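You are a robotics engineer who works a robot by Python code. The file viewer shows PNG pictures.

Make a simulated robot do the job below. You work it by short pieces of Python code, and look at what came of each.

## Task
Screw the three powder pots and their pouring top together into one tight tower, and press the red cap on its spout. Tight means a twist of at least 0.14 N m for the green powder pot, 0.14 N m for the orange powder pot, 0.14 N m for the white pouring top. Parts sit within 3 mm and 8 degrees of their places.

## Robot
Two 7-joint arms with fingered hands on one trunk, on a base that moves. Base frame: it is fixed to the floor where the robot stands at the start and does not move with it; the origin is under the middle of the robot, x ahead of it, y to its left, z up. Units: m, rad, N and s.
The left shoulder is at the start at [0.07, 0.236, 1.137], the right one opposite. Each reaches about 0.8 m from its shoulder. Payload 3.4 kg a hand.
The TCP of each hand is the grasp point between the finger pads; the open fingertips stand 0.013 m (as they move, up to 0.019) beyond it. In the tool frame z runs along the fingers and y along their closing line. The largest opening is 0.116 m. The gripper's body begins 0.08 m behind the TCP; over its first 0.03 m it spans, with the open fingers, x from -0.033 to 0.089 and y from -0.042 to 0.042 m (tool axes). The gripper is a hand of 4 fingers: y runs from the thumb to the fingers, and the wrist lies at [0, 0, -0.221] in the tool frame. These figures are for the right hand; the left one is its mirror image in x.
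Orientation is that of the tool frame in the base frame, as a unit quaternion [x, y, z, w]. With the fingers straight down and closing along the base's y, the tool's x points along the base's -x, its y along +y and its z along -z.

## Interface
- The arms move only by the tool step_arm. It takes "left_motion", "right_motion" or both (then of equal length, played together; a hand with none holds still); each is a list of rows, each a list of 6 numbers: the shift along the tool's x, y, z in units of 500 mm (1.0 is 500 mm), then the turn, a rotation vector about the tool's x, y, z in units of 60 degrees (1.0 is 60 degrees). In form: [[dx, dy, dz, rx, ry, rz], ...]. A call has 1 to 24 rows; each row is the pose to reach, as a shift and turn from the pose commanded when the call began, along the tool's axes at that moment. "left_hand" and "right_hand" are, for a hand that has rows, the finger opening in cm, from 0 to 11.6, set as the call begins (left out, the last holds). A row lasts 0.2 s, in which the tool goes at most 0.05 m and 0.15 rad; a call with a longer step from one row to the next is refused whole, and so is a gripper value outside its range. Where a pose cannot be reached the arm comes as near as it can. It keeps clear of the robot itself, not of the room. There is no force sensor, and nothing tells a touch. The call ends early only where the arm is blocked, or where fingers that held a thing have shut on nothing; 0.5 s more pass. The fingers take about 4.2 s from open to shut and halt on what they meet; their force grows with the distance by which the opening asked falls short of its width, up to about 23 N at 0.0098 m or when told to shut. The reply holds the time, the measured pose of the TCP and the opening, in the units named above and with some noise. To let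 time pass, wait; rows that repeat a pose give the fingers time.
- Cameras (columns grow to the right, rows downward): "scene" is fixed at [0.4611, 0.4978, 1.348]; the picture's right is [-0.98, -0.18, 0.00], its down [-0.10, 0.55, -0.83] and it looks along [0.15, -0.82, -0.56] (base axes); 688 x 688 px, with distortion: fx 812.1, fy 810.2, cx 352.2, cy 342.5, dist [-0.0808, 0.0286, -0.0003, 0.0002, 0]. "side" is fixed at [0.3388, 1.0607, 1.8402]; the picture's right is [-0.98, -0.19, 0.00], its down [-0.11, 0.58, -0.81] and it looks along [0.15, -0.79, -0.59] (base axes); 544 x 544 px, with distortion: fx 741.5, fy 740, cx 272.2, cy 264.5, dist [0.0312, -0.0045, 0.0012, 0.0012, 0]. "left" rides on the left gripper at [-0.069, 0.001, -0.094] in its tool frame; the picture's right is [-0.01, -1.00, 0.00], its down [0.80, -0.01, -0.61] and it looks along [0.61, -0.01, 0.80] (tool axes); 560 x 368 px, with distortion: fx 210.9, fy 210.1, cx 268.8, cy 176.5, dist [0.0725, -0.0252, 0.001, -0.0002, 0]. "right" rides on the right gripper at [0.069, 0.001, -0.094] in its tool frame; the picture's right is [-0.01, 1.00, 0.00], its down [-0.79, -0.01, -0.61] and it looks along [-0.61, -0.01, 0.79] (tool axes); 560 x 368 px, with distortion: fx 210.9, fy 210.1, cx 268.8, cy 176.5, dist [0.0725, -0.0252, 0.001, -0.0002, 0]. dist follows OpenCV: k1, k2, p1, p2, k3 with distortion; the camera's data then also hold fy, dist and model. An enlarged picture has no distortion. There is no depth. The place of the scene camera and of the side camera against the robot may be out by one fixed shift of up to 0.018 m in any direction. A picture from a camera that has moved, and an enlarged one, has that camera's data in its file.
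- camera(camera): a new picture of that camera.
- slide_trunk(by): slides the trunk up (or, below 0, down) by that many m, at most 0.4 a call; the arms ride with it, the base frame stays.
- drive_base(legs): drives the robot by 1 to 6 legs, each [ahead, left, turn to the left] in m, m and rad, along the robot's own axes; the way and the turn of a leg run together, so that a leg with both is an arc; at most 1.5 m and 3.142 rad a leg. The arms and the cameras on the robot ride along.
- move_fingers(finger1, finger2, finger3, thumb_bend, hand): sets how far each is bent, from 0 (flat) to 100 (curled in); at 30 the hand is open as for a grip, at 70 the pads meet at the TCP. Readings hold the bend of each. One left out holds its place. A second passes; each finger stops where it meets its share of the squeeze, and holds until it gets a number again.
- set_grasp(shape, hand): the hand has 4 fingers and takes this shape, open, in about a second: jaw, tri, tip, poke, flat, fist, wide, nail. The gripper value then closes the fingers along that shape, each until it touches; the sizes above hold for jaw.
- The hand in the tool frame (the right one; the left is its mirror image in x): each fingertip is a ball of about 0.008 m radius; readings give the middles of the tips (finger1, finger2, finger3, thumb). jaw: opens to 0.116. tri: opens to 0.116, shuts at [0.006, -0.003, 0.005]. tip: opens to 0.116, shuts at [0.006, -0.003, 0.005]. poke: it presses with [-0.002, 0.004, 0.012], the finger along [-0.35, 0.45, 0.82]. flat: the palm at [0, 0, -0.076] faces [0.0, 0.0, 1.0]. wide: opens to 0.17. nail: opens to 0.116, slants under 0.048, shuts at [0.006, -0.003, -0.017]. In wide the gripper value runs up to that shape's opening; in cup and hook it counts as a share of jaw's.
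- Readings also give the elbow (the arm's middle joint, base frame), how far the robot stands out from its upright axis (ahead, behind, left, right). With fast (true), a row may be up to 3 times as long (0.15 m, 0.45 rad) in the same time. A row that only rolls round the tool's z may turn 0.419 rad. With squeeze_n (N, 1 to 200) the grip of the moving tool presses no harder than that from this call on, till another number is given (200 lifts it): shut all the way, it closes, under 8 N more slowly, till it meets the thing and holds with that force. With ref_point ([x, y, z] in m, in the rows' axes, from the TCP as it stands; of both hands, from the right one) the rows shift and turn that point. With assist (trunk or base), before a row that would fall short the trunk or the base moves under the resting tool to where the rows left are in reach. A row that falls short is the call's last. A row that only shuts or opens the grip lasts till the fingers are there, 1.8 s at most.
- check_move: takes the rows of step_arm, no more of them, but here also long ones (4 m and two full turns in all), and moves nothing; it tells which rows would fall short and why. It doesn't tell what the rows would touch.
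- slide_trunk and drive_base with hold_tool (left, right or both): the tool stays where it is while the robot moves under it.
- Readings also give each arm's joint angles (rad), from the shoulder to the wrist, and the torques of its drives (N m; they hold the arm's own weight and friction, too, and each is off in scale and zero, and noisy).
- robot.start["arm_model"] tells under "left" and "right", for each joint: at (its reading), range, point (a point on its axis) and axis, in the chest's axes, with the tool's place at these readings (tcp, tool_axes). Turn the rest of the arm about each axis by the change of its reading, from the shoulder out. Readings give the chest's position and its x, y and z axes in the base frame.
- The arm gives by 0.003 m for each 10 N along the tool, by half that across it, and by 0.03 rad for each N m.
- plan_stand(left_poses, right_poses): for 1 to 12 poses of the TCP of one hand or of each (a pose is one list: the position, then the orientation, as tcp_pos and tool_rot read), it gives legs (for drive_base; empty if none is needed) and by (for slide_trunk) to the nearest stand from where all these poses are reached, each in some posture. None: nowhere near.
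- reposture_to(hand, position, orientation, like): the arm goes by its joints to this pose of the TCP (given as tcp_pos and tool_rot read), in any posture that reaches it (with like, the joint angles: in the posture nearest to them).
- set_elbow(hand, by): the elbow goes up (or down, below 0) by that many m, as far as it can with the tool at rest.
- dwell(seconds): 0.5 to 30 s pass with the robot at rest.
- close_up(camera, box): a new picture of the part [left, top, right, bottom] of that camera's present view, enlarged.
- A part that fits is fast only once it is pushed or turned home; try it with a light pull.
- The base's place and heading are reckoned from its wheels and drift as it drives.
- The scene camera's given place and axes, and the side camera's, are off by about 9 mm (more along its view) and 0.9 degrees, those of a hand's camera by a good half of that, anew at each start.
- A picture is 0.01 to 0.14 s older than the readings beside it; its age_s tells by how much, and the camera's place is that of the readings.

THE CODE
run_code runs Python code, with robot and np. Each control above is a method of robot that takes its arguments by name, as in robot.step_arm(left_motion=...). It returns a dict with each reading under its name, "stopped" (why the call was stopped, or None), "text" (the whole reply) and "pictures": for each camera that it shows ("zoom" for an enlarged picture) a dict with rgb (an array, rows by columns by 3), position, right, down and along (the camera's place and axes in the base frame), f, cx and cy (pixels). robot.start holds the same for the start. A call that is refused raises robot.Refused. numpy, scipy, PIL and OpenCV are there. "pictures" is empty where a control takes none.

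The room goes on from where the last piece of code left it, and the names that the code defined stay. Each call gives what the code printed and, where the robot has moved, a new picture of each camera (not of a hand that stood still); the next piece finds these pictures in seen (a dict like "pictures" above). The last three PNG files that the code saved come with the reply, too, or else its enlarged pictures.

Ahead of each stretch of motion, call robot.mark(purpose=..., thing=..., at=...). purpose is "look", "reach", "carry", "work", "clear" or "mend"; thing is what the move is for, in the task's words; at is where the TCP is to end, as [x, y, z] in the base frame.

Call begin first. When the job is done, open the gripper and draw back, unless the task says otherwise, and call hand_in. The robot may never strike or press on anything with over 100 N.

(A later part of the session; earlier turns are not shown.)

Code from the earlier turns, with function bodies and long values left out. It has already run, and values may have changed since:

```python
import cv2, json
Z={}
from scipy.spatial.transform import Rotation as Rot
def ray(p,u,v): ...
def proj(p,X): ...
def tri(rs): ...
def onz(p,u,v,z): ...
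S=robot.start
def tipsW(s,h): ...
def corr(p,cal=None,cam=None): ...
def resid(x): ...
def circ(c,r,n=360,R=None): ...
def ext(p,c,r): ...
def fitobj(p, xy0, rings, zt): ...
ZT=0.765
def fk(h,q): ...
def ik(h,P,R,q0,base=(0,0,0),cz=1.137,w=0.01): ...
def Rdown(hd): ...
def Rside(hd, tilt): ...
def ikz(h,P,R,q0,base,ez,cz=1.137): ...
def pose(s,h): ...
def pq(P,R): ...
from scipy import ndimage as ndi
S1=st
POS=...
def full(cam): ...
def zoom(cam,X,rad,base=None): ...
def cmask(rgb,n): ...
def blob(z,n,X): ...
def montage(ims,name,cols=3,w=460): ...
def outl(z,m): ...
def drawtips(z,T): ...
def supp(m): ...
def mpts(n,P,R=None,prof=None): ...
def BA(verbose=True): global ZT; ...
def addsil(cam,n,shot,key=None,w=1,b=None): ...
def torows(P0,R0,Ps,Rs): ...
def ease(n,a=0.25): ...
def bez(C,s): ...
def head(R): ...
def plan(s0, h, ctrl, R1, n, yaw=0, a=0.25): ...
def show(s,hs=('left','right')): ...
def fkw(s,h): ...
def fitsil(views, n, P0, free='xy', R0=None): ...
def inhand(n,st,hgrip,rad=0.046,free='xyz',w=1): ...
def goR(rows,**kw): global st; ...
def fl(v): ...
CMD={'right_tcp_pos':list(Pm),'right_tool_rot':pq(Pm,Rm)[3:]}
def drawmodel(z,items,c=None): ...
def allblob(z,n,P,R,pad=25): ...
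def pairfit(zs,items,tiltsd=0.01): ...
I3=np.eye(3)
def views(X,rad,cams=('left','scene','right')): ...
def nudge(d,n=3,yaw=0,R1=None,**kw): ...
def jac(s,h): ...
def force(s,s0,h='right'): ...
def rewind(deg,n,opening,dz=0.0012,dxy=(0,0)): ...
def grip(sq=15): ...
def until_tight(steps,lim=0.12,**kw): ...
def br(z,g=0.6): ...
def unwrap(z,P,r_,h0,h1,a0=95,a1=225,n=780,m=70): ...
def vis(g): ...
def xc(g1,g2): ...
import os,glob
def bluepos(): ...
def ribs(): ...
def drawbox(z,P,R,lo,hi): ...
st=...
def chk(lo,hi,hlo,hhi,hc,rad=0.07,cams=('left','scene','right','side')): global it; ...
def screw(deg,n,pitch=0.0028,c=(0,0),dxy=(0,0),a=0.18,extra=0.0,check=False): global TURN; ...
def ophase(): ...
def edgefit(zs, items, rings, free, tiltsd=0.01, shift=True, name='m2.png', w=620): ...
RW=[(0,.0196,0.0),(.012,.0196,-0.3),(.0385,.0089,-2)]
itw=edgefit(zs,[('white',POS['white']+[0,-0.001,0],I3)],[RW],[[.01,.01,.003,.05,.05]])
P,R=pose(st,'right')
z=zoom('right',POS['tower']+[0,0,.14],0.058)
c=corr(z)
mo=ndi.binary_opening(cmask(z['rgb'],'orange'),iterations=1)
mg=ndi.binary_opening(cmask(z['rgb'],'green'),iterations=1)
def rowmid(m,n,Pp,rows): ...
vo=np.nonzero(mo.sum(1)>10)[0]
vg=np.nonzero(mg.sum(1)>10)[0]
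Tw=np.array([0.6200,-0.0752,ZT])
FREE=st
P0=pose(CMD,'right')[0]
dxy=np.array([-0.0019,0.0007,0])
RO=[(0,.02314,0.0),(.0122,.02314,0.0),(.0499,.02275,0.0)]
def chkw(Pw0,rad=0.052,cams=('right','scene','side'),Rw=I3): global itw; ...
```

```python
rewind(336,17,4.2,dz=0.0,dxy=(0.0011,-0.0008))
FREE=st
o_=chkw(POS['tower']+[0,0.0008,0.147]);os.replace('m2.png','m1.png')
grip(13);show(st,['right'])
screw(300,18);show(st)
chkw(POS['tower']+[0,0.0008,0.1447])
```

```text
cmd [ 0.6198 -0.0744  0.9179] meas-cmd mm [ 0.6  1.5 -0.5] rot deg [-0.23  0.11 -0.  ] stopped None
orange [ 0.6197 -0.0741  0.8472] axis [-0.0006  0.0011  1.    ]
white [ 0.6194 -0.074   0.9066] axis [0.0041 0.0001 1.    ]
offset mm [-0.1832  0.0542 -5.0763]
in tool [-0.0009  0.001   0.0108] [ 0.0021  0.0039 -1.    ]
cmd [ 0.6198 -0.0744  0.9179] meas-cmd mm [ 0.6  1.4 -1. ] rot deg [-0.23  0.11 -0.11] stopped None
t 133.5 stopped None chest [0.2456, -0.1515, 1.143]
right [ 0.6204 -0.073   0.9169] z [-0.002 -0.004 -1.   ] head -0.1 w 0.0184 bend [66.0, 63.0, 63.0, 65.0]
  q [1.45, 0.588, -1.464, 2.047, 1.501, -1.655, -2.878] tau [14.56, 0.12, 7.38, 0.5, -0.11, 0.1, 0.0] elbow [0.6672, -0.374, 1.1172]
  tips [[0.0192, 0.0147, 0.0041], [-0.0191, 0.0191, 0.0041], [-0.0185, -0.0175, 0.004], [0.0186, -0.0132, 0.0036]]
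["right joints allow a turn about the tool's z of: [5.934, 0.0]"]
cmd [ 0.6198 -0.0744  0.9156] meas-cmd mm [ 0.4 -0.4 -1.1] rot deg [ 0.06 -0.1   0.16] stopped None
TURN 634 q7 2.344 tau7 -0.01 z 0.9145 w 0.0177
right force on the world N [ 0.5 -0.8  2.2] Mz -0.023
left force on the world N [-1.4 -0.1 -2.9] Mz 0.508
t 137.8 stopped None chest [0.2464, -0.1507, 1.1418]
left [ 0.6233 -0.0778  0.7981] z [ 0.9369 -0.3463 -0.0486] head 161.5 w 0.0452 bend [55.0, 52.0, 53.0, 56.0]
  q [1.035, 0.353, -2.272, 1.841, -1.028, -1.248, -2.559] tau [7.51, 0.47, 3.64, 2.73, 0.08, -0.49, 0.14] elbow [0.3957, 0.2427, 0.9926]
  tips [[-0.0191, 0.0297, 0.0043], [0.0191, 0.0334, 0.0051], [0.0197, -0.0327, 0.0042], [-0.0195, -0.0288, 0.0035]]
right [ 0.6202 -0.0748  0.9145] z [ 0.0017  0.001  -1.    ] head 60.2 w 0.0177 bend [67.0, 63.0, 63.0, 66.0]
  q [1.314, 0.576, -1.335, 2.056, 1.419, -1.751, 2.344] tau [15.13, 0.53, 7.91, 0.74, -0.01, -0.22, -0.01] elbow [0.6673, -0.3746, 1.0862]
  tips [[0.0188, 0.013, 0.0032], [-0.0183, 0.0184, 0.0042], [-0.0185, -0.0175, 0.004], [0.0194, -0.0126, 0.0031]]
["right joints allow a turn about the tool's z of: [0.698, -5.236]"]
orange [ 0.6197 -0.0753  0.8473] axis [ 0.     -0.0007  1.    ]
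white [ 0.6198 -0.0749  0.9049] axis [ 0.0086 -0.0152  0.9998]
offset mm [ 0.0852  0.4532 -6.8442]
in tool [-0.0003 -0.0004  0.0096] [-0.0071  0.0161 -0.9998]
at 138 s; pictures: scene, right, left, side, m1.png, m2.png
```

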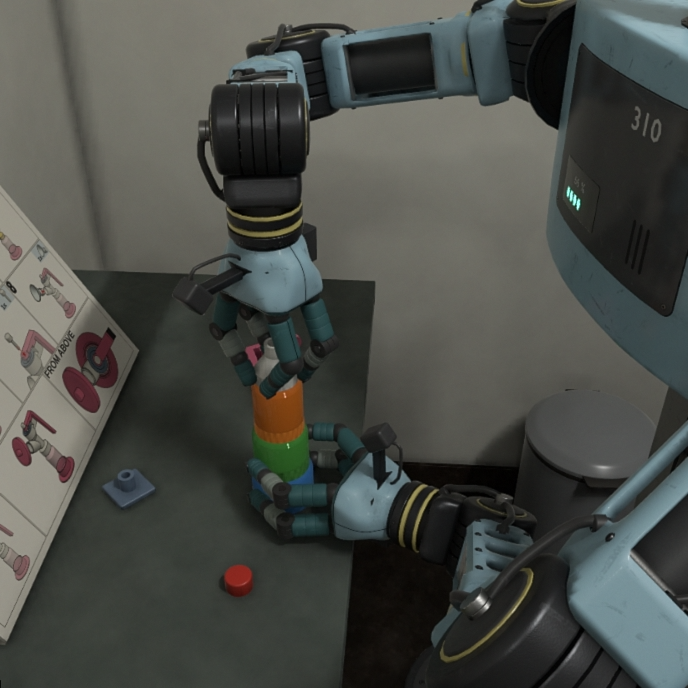

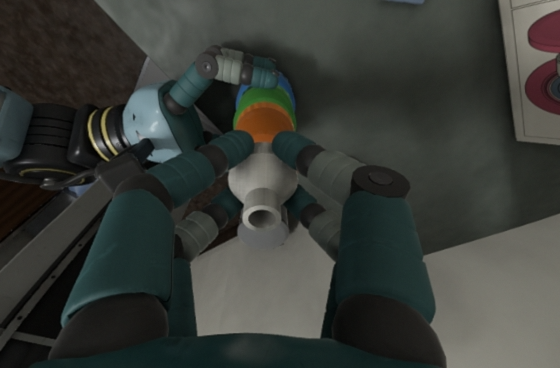

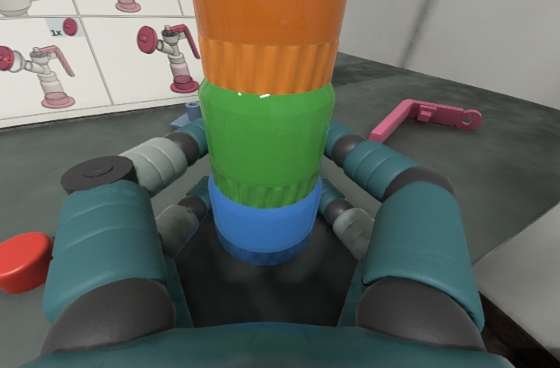

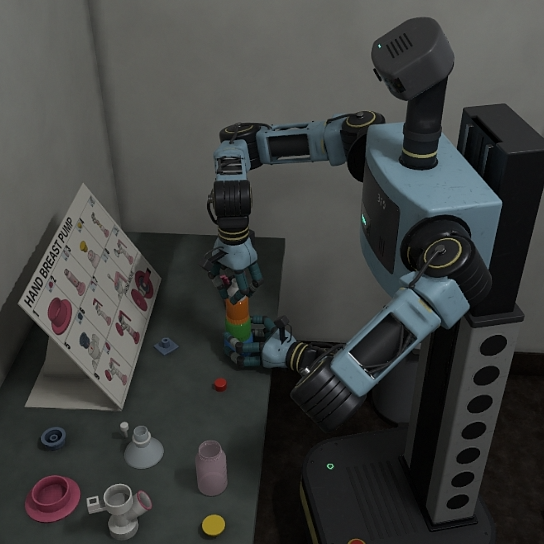

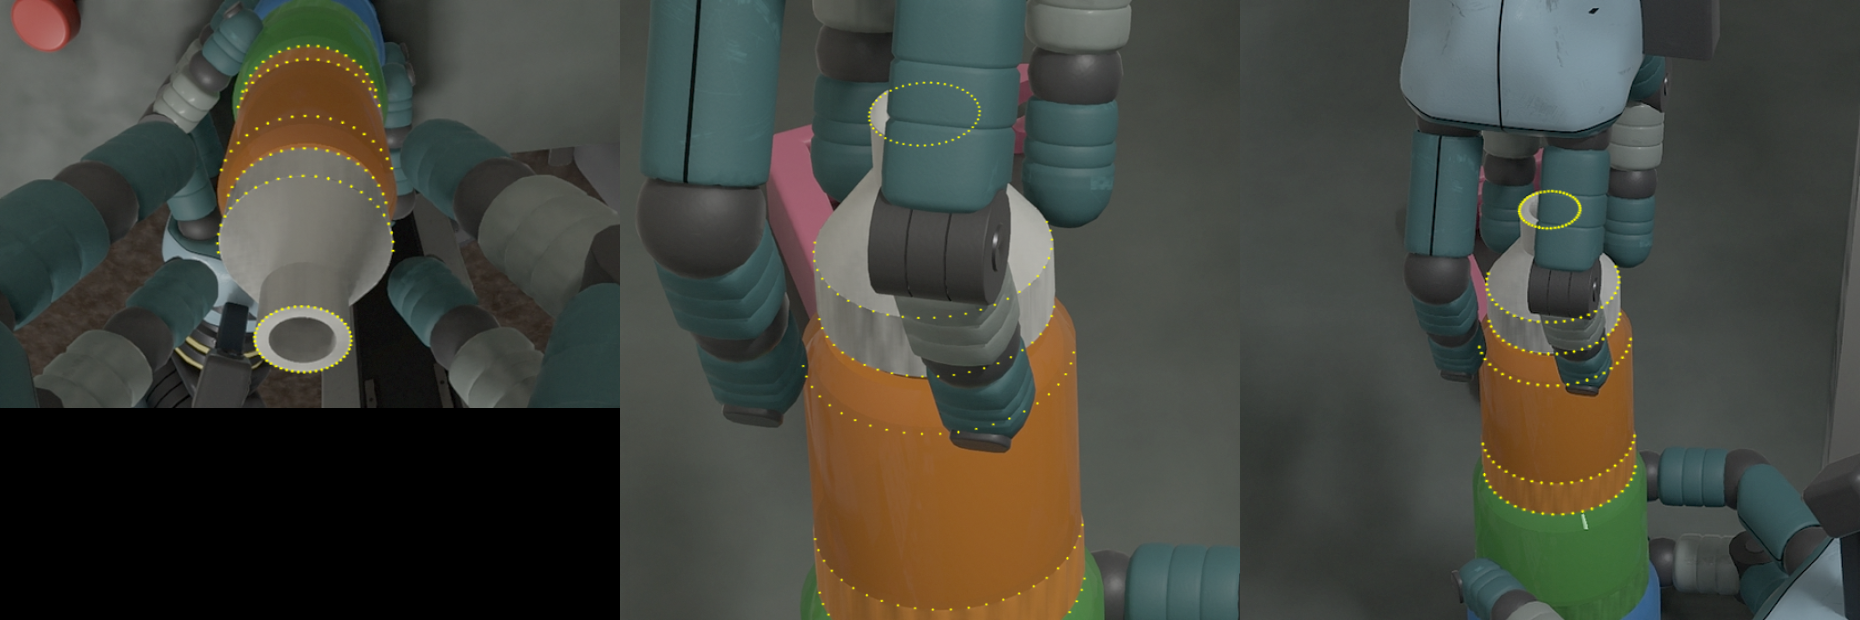

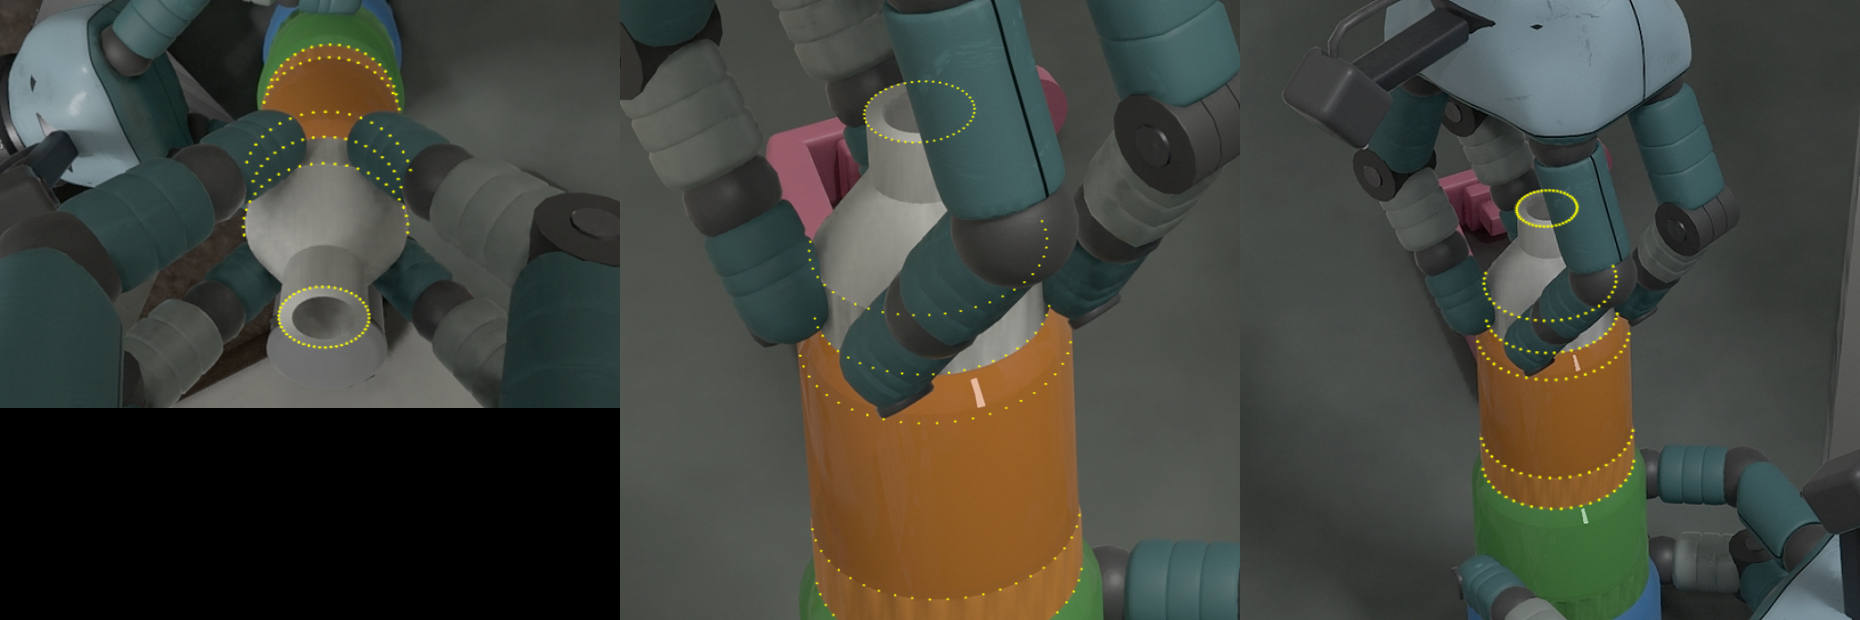

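```python
rewind(160,10,4.2,dz=0.0008,dxy=(0.0,-0.0003))
FREE=st
grip(13);show(st,['right'])
screw(68,5)
for i in range(8):
    t7=st['right_joint torques'][6]
    if t7>0.27 or st['stopped']: break
    screw(18 if t7<0.1 else 8,2)
show(st)
chkw(POS['tower']+[0,0.0005,0.1442]);bluepos()
```

```text
cmd [ 0.6198 -0.0747  0.9164] meas-cmd mm [-0.5  0.3  0.1] rot deg [0.03 0.25 0.13] stopped None
cmd [ 0.6198 -0.0747  0.9164] meas-cmd mm [-0.6  0.3 -0.3] rot deg [-0.01  0.36 -0.01] stopped None
t 142.7 stopped None chest [0.2465, -0.1506, 1.1453]
right [ 0.6192 -0.0744  0.9161] z [-0.0063 -0.0002 -1.    ] head -140.0 w 0.019 bend [63.0, 65.0, 66.0, 64.0]
  q [1.398, 0.59, -1.422, 2.053, 1.468, -1.681, -0.44] tau [14.19, -0.02, 6.99, 0.63, -0.05, 0.05, 0.0] elbow [0.6665, -0.3771, 1.1073]
  tips [[0.0195, 0.0176, 0.0039], [-0.0189, 0.0163, 0.0035], [-0.0193, -0.0151, 0.0041], [0.0189, -0.0155, 0.0044]]
["right joints allow a turn about the tool's z of: [3.491, -2.443]"]
cmd [ 0.6198 -0.0747  0.9158] meas-cmd mm [-1.2 -2.1 -0.2] rot deg [-0.17  0.28  0.34] stopped None
TURN 702 q7 0.742 tau7 0.05 z 0.9156 w 0.0183
right force on the world N [0.4 1.1 3.4] Mz -0.085
left force on the world N [ 0.3  0.5 -2.1] Mz -0.391
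cmd [ 0.6198 -0.0747  0.9157] meas-cmd mm [-1.6 -2.4 -0.1] rot deg [-0.26 -0.02  0.2 ] stopped None
TURN 720 q7 1.058 tau7 0.14 z 0.9156 w 0.0183
right force on the world N [-0.1  0.8  7.3] Mz -0.176
left force on the world N [ 0.1  0.5 -3.8] Mz -0.116
cmd [ 0.6198 -0.0747  0.9156] meas-cmd mm [-1.3 -0.4 -0.2] rot deg [-0.05  0.15  0.66] stopped None
TURN 728 q7 1.19 tau7 0.18 z 0.9154 w 0.0183
right force on the world N [-0.1  1.6  4.9] Mz -0.215
left force on the world N [ 0.6 -2.  -4.2] Mz 0.423
cmd [ 0.6198 -0.0747  0.9156] meas-cmd mm [-0.6 -0.2 -0.9] rot deg [-0.24  0.28  1.07] stopped None
TURN 736 q7 1.319 tau7 0.38 z 0.9147 w 0.0188
right force on the world N [0.4 1.3 5. ] Mz -0.411
left force on the world N [-0.4  0.6 -3.3] Mz -0.002
t 147.7 stopped None chest [0.246, -0.1509, 1.1406]
left [ 0.622  -0.0774  0.7985] z [ 0.9318 -0.3599 -0.0475] head 167.8 w 0.0448 bend [55.0, 53.0, 54.0, 56.0]
  q [1.045, 0.36, -2.276, 1.848, -1.037, -1.236, -2.546] tau [7.67, 0.64, 3.21, 2.63, 0.03, -0.23, -0.01] elbow [0.3955, 0.2443, 0.9924]
  tips [[-0.0191, 0.0297, 0.0043], [0.0191, 0.0334, 0.0051], [0.0197, -0.0327, 0.0042], [-0.0177, -0.0284, 0.0038]]
right [ 0.6192 -0.0749  0.9147] z [-0.0048 -0.0042 -1.    ] head 119.1 w 0.0188 bend [65.0, 65.0, 66.0, 63.0]
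  q [1.36, 0.581, -1.372, 2.053, 1.454, -1.726, 1.319] tau [15.92, -0.31, 8.89, 0.22, -0.17, 0.2, 0.38] elbow [0.6644, -0.3717, 1.0933]
  tips [[0.0186, 0.0163, 0.0048], [-0.0187, 0.0144, 0.0037], [-0.0185, -0.0142, 0.0037], [0.018, -0.016, 0.0048]]
["right joints allow a turn about the tool's z of: [1.745, -4.189]"]
orange [ 0.6195 -0.0738  0.8473] axis [ 0.0009 -0.0001  1.    ]
white [ 0.6196 -0.0726  0.9033] axis [ 0.044  -0.0969  0.9943]
offset mm [ 0.0508  1.2812 -8.4516]
in tool [0.0019 0.0016 0.0114] [-0.1073 -0.0148 -0.9941]
blue [ 0.6183 -0.0733  0.7619] axis [0. 0. 1.] res [ 0 -1  0  0  0  0  0  0 -1  0  0  0  0  0  0  1]
blue in left tool [ 0.0168  0.0026 -0.0041]
at 148 s; pictures: scene, right, left, side, m2.png
```

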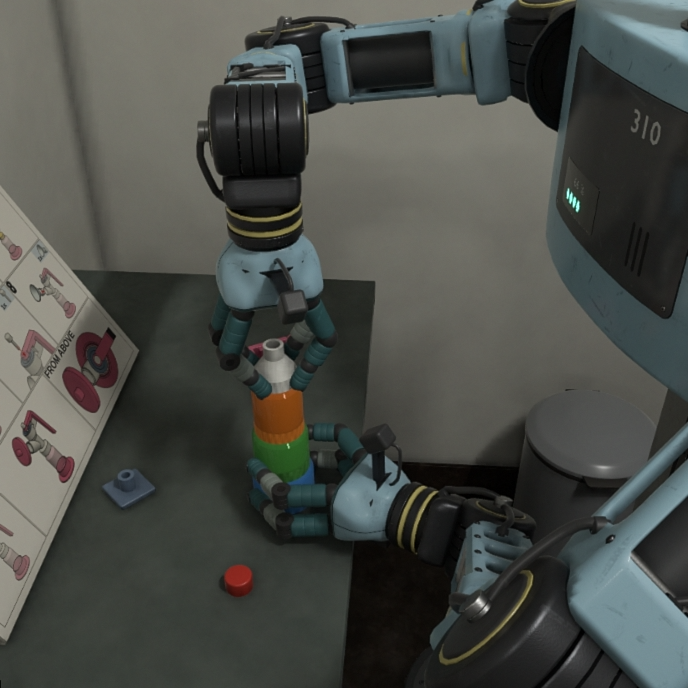

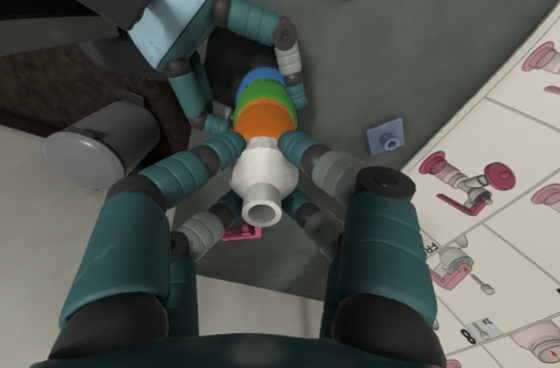

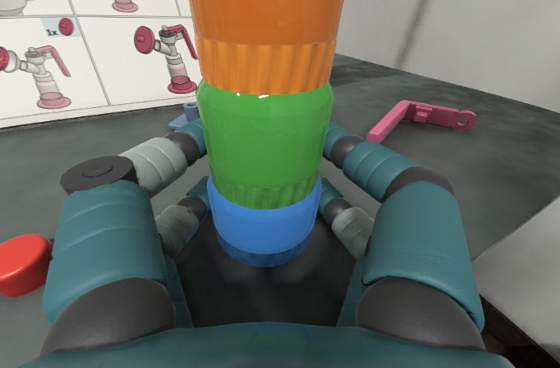

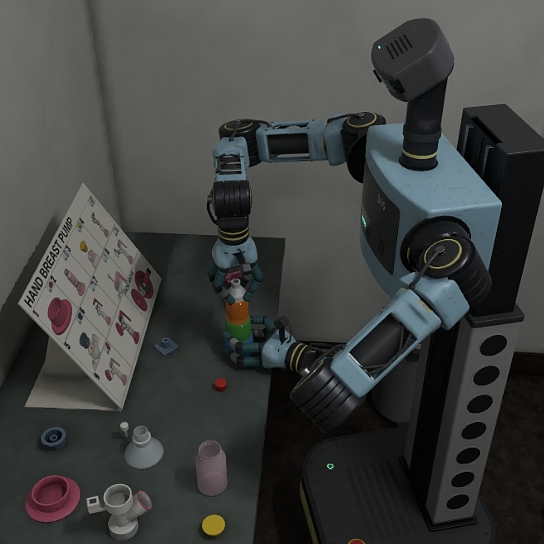

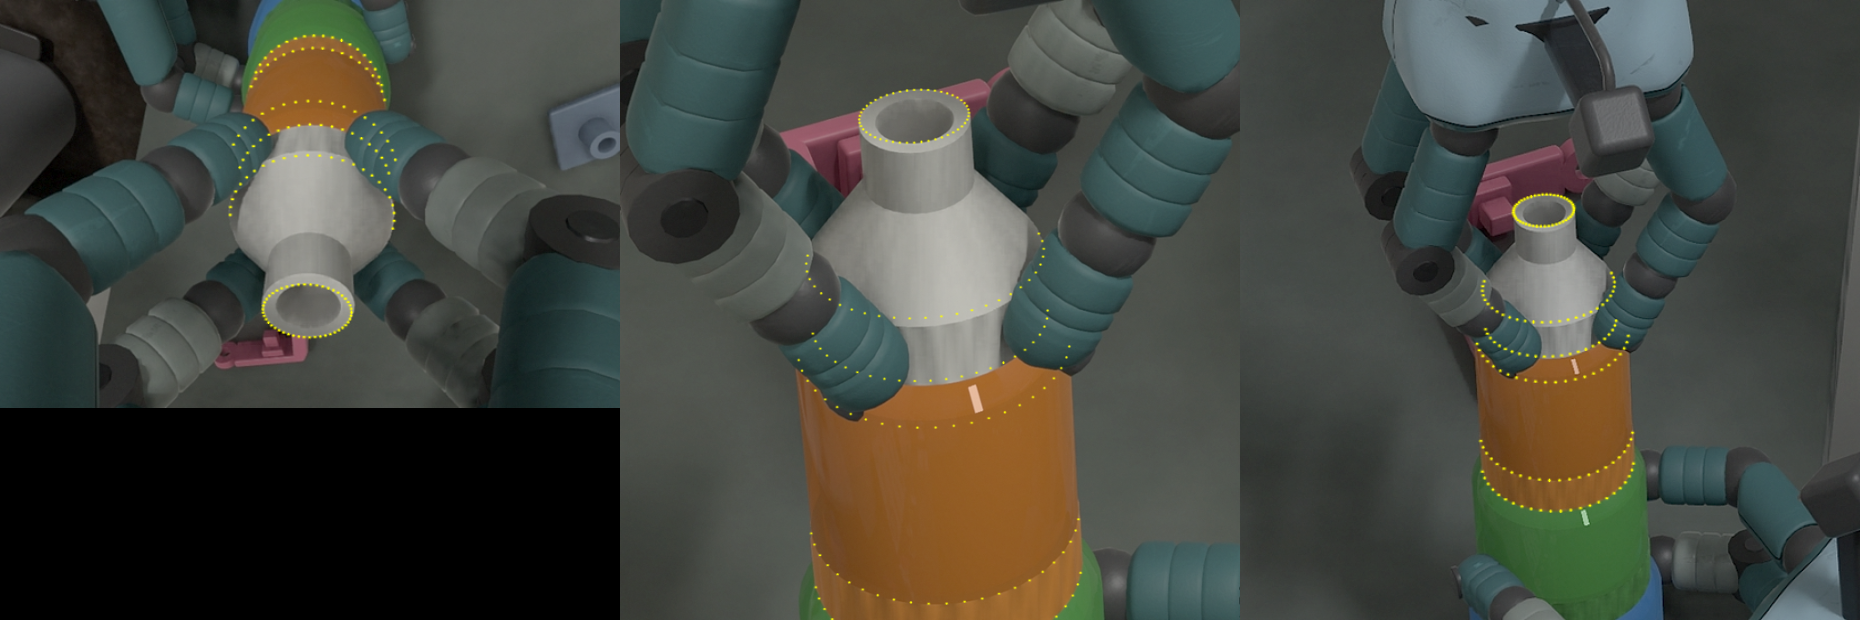

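```python
POS['tower']=np.array([0.6196,-0.0742,ZT])
def simulate(s,rows,P0,R0):
    q=np.array(s['right_joint angles']);A=np.array(s['chest axes']).T;o_=np.array(s['chest position']);out=[]
    for r in rows:
        r=np.array(r);P=P0+R0@(r[:3]*.5);R=R0@Rot.from_rotvec(r[3:]*np.radians(60)).as_matrix()
        for k in range(3):
            p,Rq,pts=fk('right',q);e=np.r_[P-(A@p+o_),Rot.from_matrix(R@(A@Rq).T).as_rotvec()]
            s2=dict(s);s2['right_joint angles']=q;q=q+np.linalg.pinv(jac(s2,'right'))@e
        out.append((q.copy(),fk('right',q)[2]@A.T+o_))
    return out
def fdist(pts,X):
    a,b=pts[4]+(pts[4]-pts[5])*0.4,pts[5];t=np.clip((X-a)@(b-a)/((b-a)@(b-a)),0,1);return np.linalg.norm(a+t*(b-a)-X)
TOP=POS['tower']+[0,0,0.183]
P0,R0=pose(CMD,'right');Rc=Rdown(230);Pc=POS['red']-Rc@[0.019,0,0]+[0,0,0.0145];Ph=Pc+[0,0,0.05]
yaw=(230-head(R0))%360
rr=plan(CMD,'right',[P0+[0,0,0.13],P0+[0.005,0.03,0.06],Ph+[0,0.01,0.21],Ph+[0,0,0.13],Ph],None,18,yaw=yaw,a=0.2)
for r,(q,pts) in zip(rr+torows(P0,R0,[Pc],[Rc]),simulate(st,rr+torows(P0,R0,[Pc],[Rc]),P0,R0)): print(np.round(P0+R0@np.array(r[:3])*.5,3),np.round(q,2),np.round(pts[3],3),round(fdist(pts,TOP),3))
print(robot.check_move(right_motion=rr+torows(P0,R0,[Pc],[Rc]))['text'])
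```

```text
right max step 0.022 m 0.127 rad
[ 0.62  -0.075  0.922] [ 1.37  0.58 -1.36  2.05  1.46 -1.73  1.29] [ 0.666 -0.373  1.098] 0.198
[ 0.62  -0.074  0.934] [ 1.39  0.58 -1.34  2.04  1.49 -1.75  1.23] [ 0.667 -0.371  1.104] 0.209
[ 0.62  -0.073  0.953] [ 1.42  0.57 -1.32  2.03  1.54 -1.78  1.12] [ 0.668 -0.368  1.112] 0.226
[ 0.621 -0.068  0.974] [ 1.46  0.54 -1.29  2.    1.58 -1.81  1.  ] [ 0.67  -0.36   1.122] 0.244
[ 0.623 -0.056  0.991] [ 1.5   0.49 -1.27  1.94  1.61 -1.84  0.87] [ 0.671 -0.346  1.131] 0.256
[ 0.626 -0.036  0.999] [ 1.52  0.41 -1.27  1.86  1.6  -1.85  0.73] [ 0.67  -0.326  1.136] 0.257
[ 0.63  -0.014  0.999] [ 1.53  0.34 -1.29  1.76  1.59 -1.84  0.59] [ 0.668 -0.306  1.138] 0.253
[0.633 0.007 0.994] [ 1.54  0.27 -1.31  1.67  1.56 -1.83  0.44] [ 0.665 -0.287  1.139] 0.246
[0.636 0.026 0.984] [ 1.53  0.21 -1.33  1.59  1.53 -1.8   0.28] [ 0.661 -0.27   1.136] 0.236
[0.639 0.04  0.968] [ 1.51  0.17 -1.36  1.53  1.5  -1.77  0.13] [ 0.657 -0.259  1.131] 0.223
[0.641 0.049 0.948] [ 1.49  0.14 -1.39  1.49  1.48 -1.73 -0.01] [ 0.654 -0.252  1.124] 0.208
[0.642 0.054 0.927] [ 1.46  0.13 -1.42  1.46  1.45 -1.69 -0.15] [ 0.653 -0.249  1.115] 0.193
[0.642 0.057 0.905] [ 1.43  0.12 -1.45  1.45  1.42 -1.65 -0.28] [ 0.651 -0.247  1.106] 0.177
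[0.642 0.058 0.883] [ 1.4   0.12 -1.49  1.44  1.4  -1.61 -0.41] [ 0.65  -0.247  1.098] 0.161
[0.643 0.058 0.862] [ 1.38  0.12 -1.52  1.42  1.37 -1.57 -0.55] [ 0.648 -0.247  1.089] 0.145
[0.643 0.058 0.843] [ 1.35  0.11 -1.55  1.41  1.36 -1.53 -0.66] [ 0.646 -0.246  1.082] 0.132
[0.643 0.058 0.831] [ 1.34  0.11 -1.56  1.39  1.35 -1.51 -0.74] [ 0.645 -0.246  1.077] 0.122
[0.643 0.058 0.824] [ 1.33  0.11 -1.57  1.39  1.34 -1.5  -0.78] [ 0.644 -0.246  1.075] 0.118
[0.643 0.058 0.774] [ 1.25  0.08 -1.63  1.31  1.28 -1.41 -0.8 ] [ 0.635 -0.241  1.053] 0.08
every row is in reach
right fingertips at the last pose, as now bent (base frame): [[0.618, 0.054, 0.77], [0.643, 0.082, 0.77], [0.665, 0.063, 0.77], [0.643, 0.034, 0.77]]
at 148 s; pictures: scene, side
```

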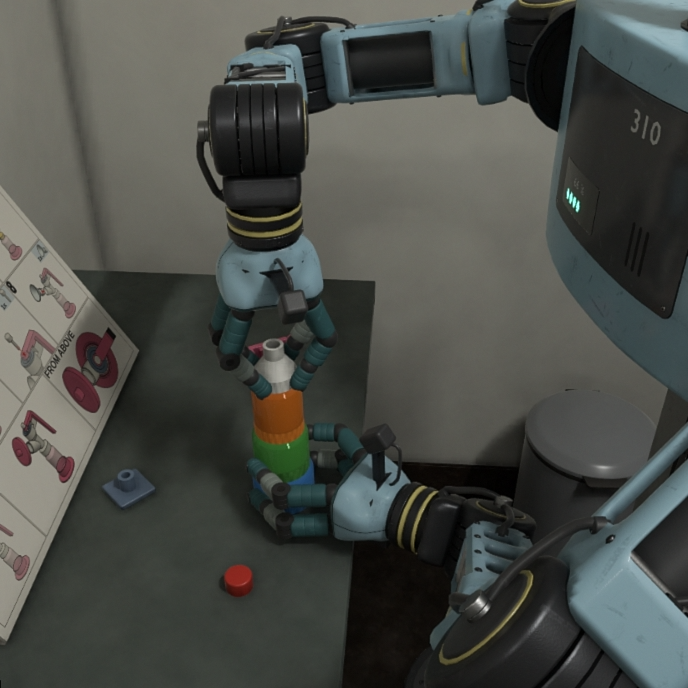

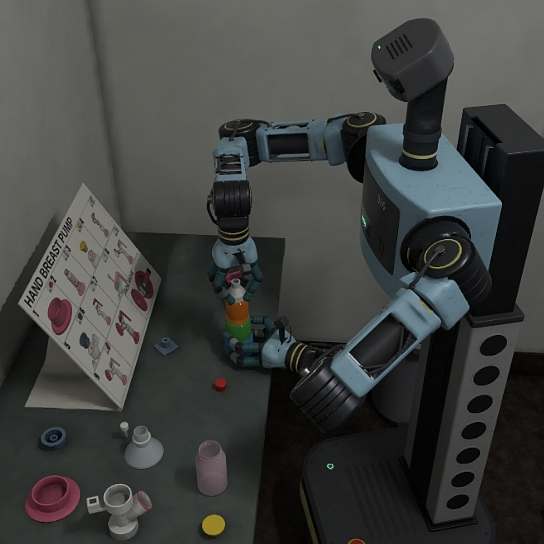

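```python
robot.mark(purpose='clear',thing='white pouring top',at=fl(P0))
goR([[0.]*6],right_hand=4.2);print(st['right_gripper_width'])
assert st['right_gripper_width']>0.038
robot.mark(purpose='reach',thing='red cap',at=fl(Pc))
goR(rr);show(st)
A=np.array(st['chest axes']).T;print('forearm to spout',fdist(fk('right',st['right_joint angles'])[2]@A.T+st['chest position'],TOP))
P1,R1=pose(CMD,'right');print('at the cap',fdist(simulate(st,[[0,0,.05,0,0,0],[0,0,.1,0,0,0]],P1,R1)[-1][1],TOP))
CAMT=np.mean([pose(s,'right')[1].T@(z_['position']-pose(s,'right')[0]) for s,z_ in[(S,Z['0right']),(S1,Z['1right'])]],0);print(CAMT)
def fixcam(z):
    P,R=pose(st,'right');z=dict(z);z['position']=P+R@[0.069,0.001,-0.094];return z
z=fixcam(zoom('right',POS['red']+[0,0,.008],0.03));m=blob(z,'red',POS['red']+[0,0,.008]);Pr,_=fitsil([(z,m,1)],'red',POS['red']);P,R=pose(st,'right');print('cap in tool',R.T@(Pr-P))
Pr2,_=fitsil([(z,m,1)],'red',POS['red'],'xyz');print('cap in tool',R.T@(Pr2-P))
montage([outl(z,m),zoom('scene',TOP,0.16)['rgb'],zoom('side',TOP,0.2)['rgb']],'m1.png',3,600)
bluepos()
```

```text
cmd [ 0.6198 -0.0747  0.9156] meas-cmd mm [-0.3  0.2 -1.2] rot deg [-0.14  0.22 -0.01] stopped None
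0.0429
cmd [0.6426 0.0579 0.8245] meas-cmd mm [0.8 0.2 0.2] rot deg [-0.31 -0.15 -0.05] stopped None
t 153.8 stopped None chest [0.2454, -0.1488, 1.1416]
left [ 0.6219 -0.0759  0.7976] z [ 0.9365 -0.3477 -0.045 ] head 166.2 w 0.045 bend [55.0, 53.0, 54.0, 55.0]
  q [1.031, 0.353, -2.274, 1.84, -1.031, -1.251, -2.553] tau [9.26, -0.59, 5.05, 2.99, -0.75, -0.61, 0.01] elbow [0.3943, 0.2442, 0.992]
  tips [[-0.0191, 0.0297, 0.0043], [0.0179, 0.0323, 0.0038], [0.0197, -0.0327, 0.0042], [-0.0192, -0.0283, 0.0039]]
right [0.6434 0.0581 0.8247] z [ 0.0025 -0.0054 -1.    ] head -130.0 w 0.0428 bend [55.0, 56.0, 55.0, 55.0]
  q [1.368, 0.106, -1.628, 1.395, 1.381, -1.461, -0.756] tau [16.42, -0.4, 6.32, 0.97, -0.02, 0.04, 0.02] elbow [0.6431, -0.2452, 1.0884]
  tips [[0.0183, 0.0286, 0.0058], [-0.0186, 0.0289, 0.0035], [-0.0193, -0.0293, 0.0042], [0.0194, -0.0296, 0.0037]]
["right joints allow a turn about the tool's z of: [3.84, -2.094]"]
forearm to spout 0.12145412550087033
at the cap 0.08437446342878613
[ 0.0674  0.0002 -0.0948]
red [0.6289 0.043  0.76  ] axis [0. 0. 1.] res [1 1 2 2 2 1 1 0 0 1 5 4 1 0 1 1]
cap in tool [0.0207 0.0017 0.0648]
red [0.6295 0.0436 0.7574] axis [0. 0. 1.] res [-1  0  1  1  0  0  0 -1 -1  0  4  3  0 -1  0  0]
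cap in tool [0.0199 0.0017 0.0674]
blue [ 0.618  -0.0741  0.7591] axis [0. 0. 1.] res [ 0 -1  0 -1  1  0  1  0 -1  0  0  0  0  0  0  1]
blue in left tool [ 0.0187  0.0004 -0.0035]
at 154 s; pictures: scene, right, side, m1.png
```

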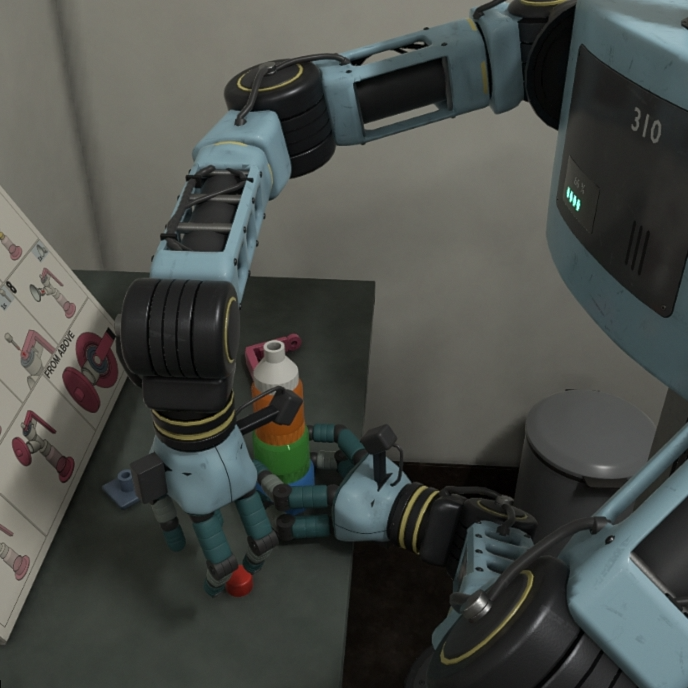

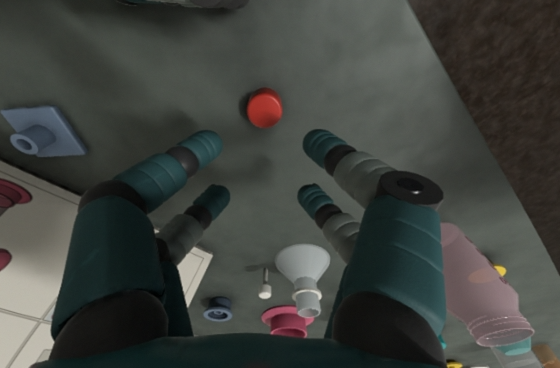

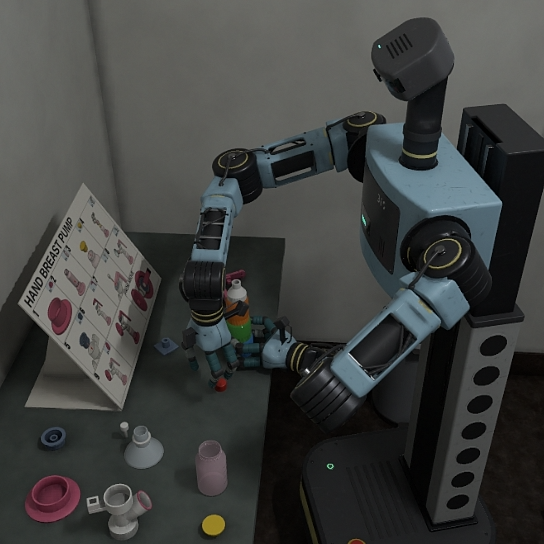

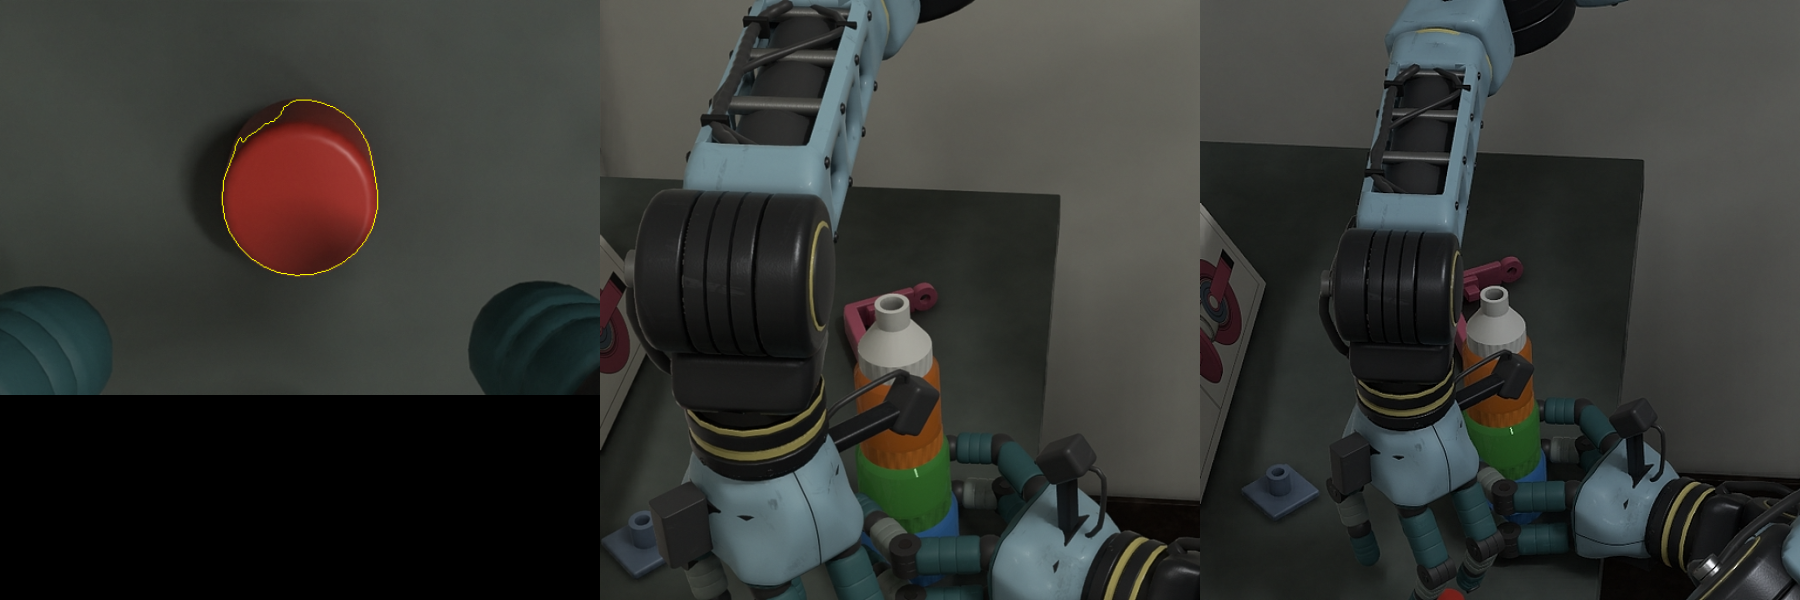

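```python
FREE=st
goR([fl(np.r_[np.array([0.0005*min(1,2*t),0.0008*min(1,2*t),0.0497*t])/0.5,0,0,0]) for t in ease(5,0.3)],right_hand=3.5);show(st,['right']);force(st,FREE)
z=fixcam(zoom('right',POS['red']+[0,0,.008],0.03));m=blob(z,'red',POS['red']+[0,0,.008]);Pr,_=fitsil([(z,m,1)],'red',POS['red']);P,R=pose(st,'right');print('cap in tool',R.T@(Pr-P),'by place',R.T@(POS['red']-P))
Pr2,_=fitsil([(z,m,1)],'red',POS['red'],'xyz');print('cap in tool',R.T@(Pr2-P))
T=tipsW(st,'right')
montage([drawtips(z,T),drawtips(zoom('scene',POS['red']+[0,0,.01],0.035),T),drawtips(zoom('left',POS['red']+[0,0,.01],0.03),T)],'m1.png',3,620)
```

```text
cmd [0.6417 0.058  0.7748] meas-cmd mm [0.8 0.5 0.6] rot deg [-0.16 -0.2  -0.2 ] stopped None
t 155.1 stopped None chest [0.2454, -0.1488, 1.1416]
right [0.6425 0.0585 0.7754] z [ 0.0035 -0.0028 -1.    ] head -130.2 w 0.0339 bend [58.0, 58.0, 58.0, 58.0]
  q [1.286, 0.075, -1.676, 1.316, 1.318, -1.384, -0.78] tau [15.74, -1.2, 5.98, 1.08, -0.04, 0.05, 0.02] elbow [0.6392, -0.2399, 1.0642]
  tips [[0.019, 0.0258, 0.0048], [-0.0186, 0.0256, 0.0046], [-0.0193, -0.0255, 0.0039], [0.0196, -0.0257, 0.0047]]
["right joints allow a turn about the tool's z of: [4.189, -2.094]"]
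right force on the world N [-0.1  0.1 -1.2] Mz 0.013
red [0.6283 0.0417 0.76  ] axis [0. 0. 1.] res [1 2 3 4 4 3 2 2 0 4 3 1 1 1 1 2]
cap in tool [0.022  0.0001 0.0154] by place [ 0.0194 -0.0005  0.0154]
red [0.6292 0.0425 0.7573] axis [0. 0. 1.] res [-1 -1  1  1  1  0 -1 -1 -2  2  2  0  0  0  0  1]
cap in tool [ 0.0208 -0.0001  0.0181]
at 155 s; pictures: scene, right, side, m1.png
```

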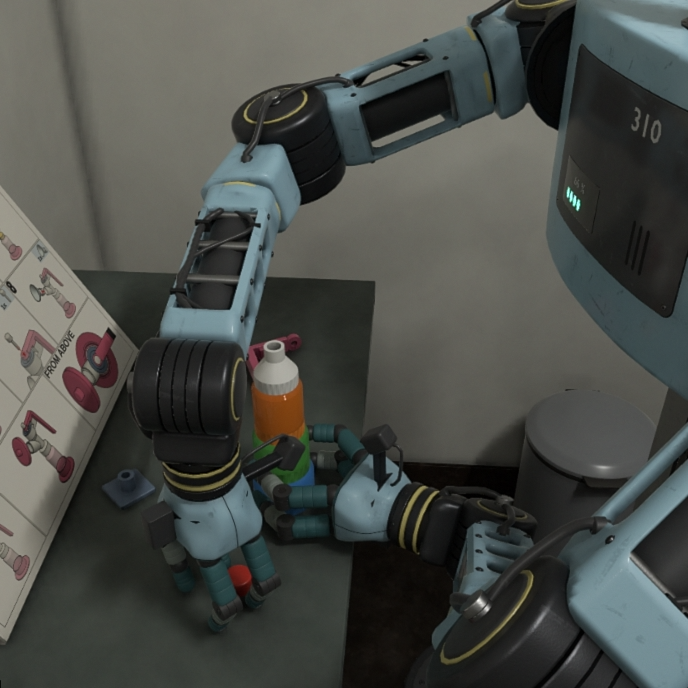

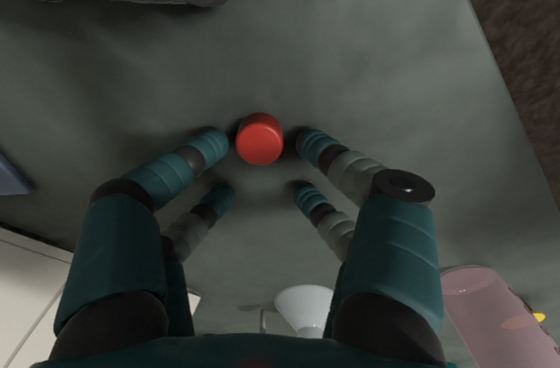

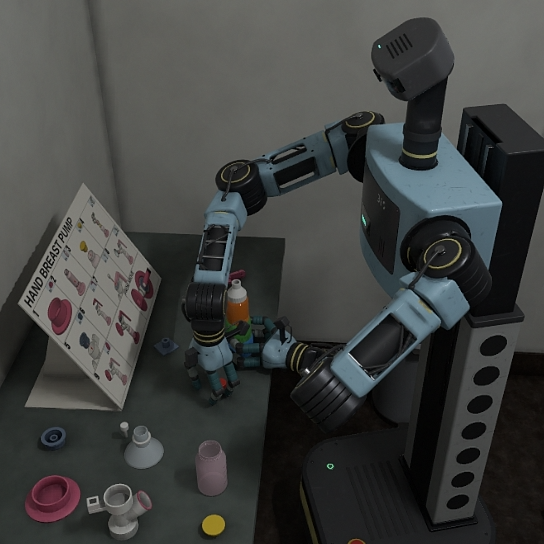

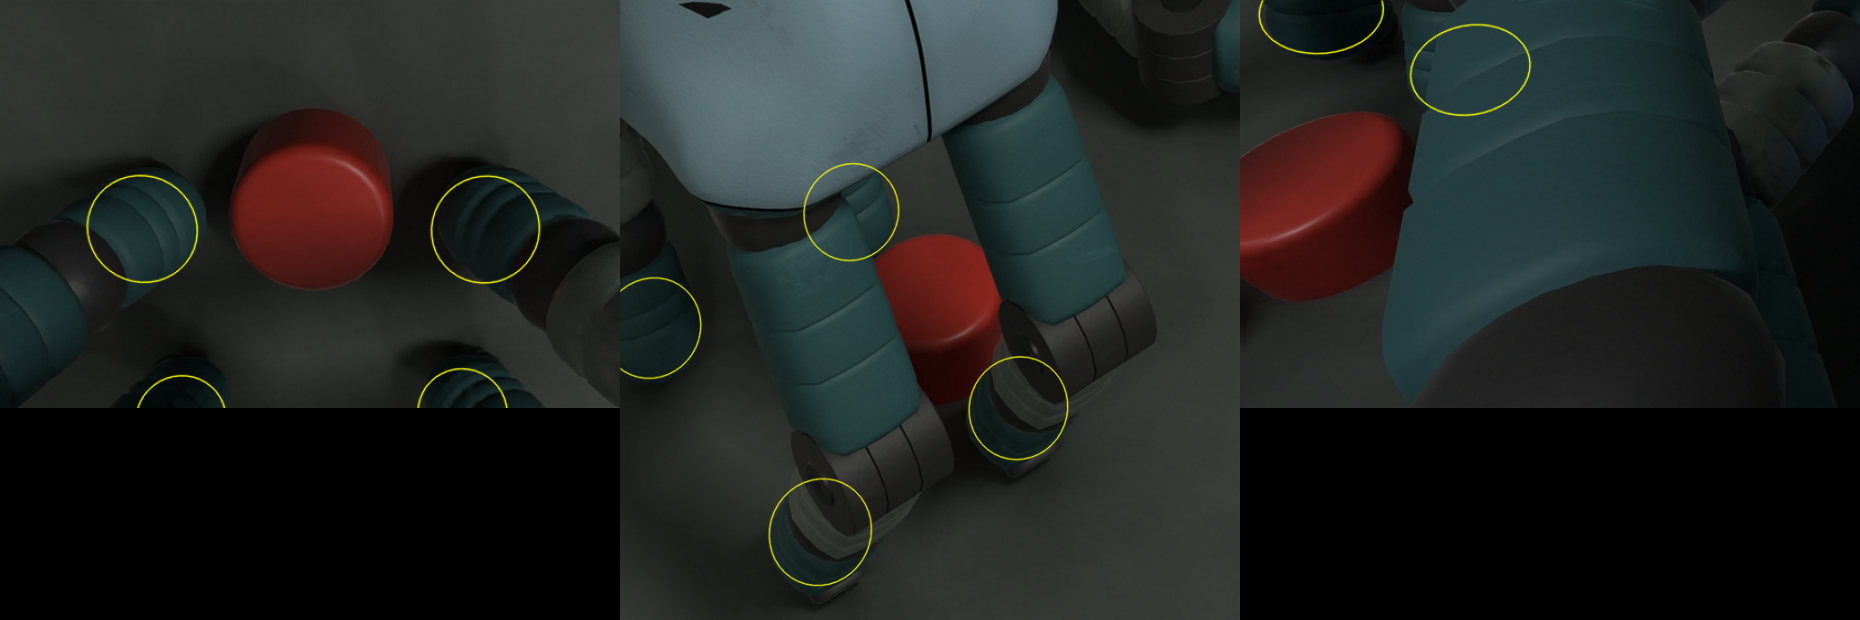

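```python
def fixcam(z):
    P,R=pose(st,'right');z=dict(z);z['position']=P+R@CAMT;return z
grip(14);show(st,['right']);force(st,FREE)
def capinhand(g=(0.019,0,0.0155)):
    P,R=pose(st,'right');P0=P+R@g;R0=R@np.diag([1,-1,-1])
    z=fixcam(zoom('right',P0+[0,0,.008],0.03));m=blob(z,'red',P0+[0,0,.008])
    Pr,Rr=fitsil([(z,m,1)],'red',P0,'xyz',R0);print('cap in tool',R.T@(Pr-P))
    Pq,Rq=fitsil([(z,m,1)],'red',P0,'all',R0);print('cap in tool, tilt free',R.T@(Pq-P),R.T@Rq[:,2]);return z
zc0=capinhand()
montage([br(zc0,.8),br(zoom('scene',POS['red']+[0,0,.01],0.035),.8),br(zoom('left',POS['red']+[0,0,.01],0.03),.8)],'m1.png',3,620)
```

```text
cmd [0.6417 0.058  0.7748] meas-cmd mm [0.7 0.5 0.6] rot deg [-0.16 -0.2  -0.2 ] stopped None
t 156.9 stopped None chest [0.2454, -0.1488, 1.1415]
right [0.6424 0.0585 0.7754] z [ 0.0035 -0.0028 -1.    ] head -130.2 w 0.012 bend [63.0, 71.0, 71.0, 64.0]
  q [1.286, 0.077, -1.676, 1.316, 1.318, -1.382, -0.78] tau [16.29, -1.09, 6.25, 1.03, 0.03, 0.01, -0.01] elbow [0.6392, -0.2399, 1.0642]
  tips [[0.0189, 0.0177, 0.0053], [-0.0182, 0.0045, 0.0035], [-0.0193, -0.0052, 0.0039], [0.0199, -0.0149, 0.0042]]
["right joints allow a turn about the tool's z of: [4.189, -2.094]"]
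right force on the world N [-0.3 -0.1  0.1] Mz 0.036
red [0.6289 0.0454 0.7586] axis [-0.0035  0.0028  1.    ] res [ 0  0  0  0  0 -1 -1  0  1  4  0 -1 -1 -1  0  1]
cap in tool [0.0187 0.0019 0.0168]
red [0.6289 0.0454 0.7586] axis [-0.0104 -0.0049  0.9999] res [ 0  0  0  0  0 -1 -1  0  1  4  0 -1 -1 -1  0  1]
cap in tool, tilt free [0.0187 0.0019 0.0167] [ 0.0103  0.0003 -0.9999]
at 157 s; pictures: scene, right, side, m1.png
```

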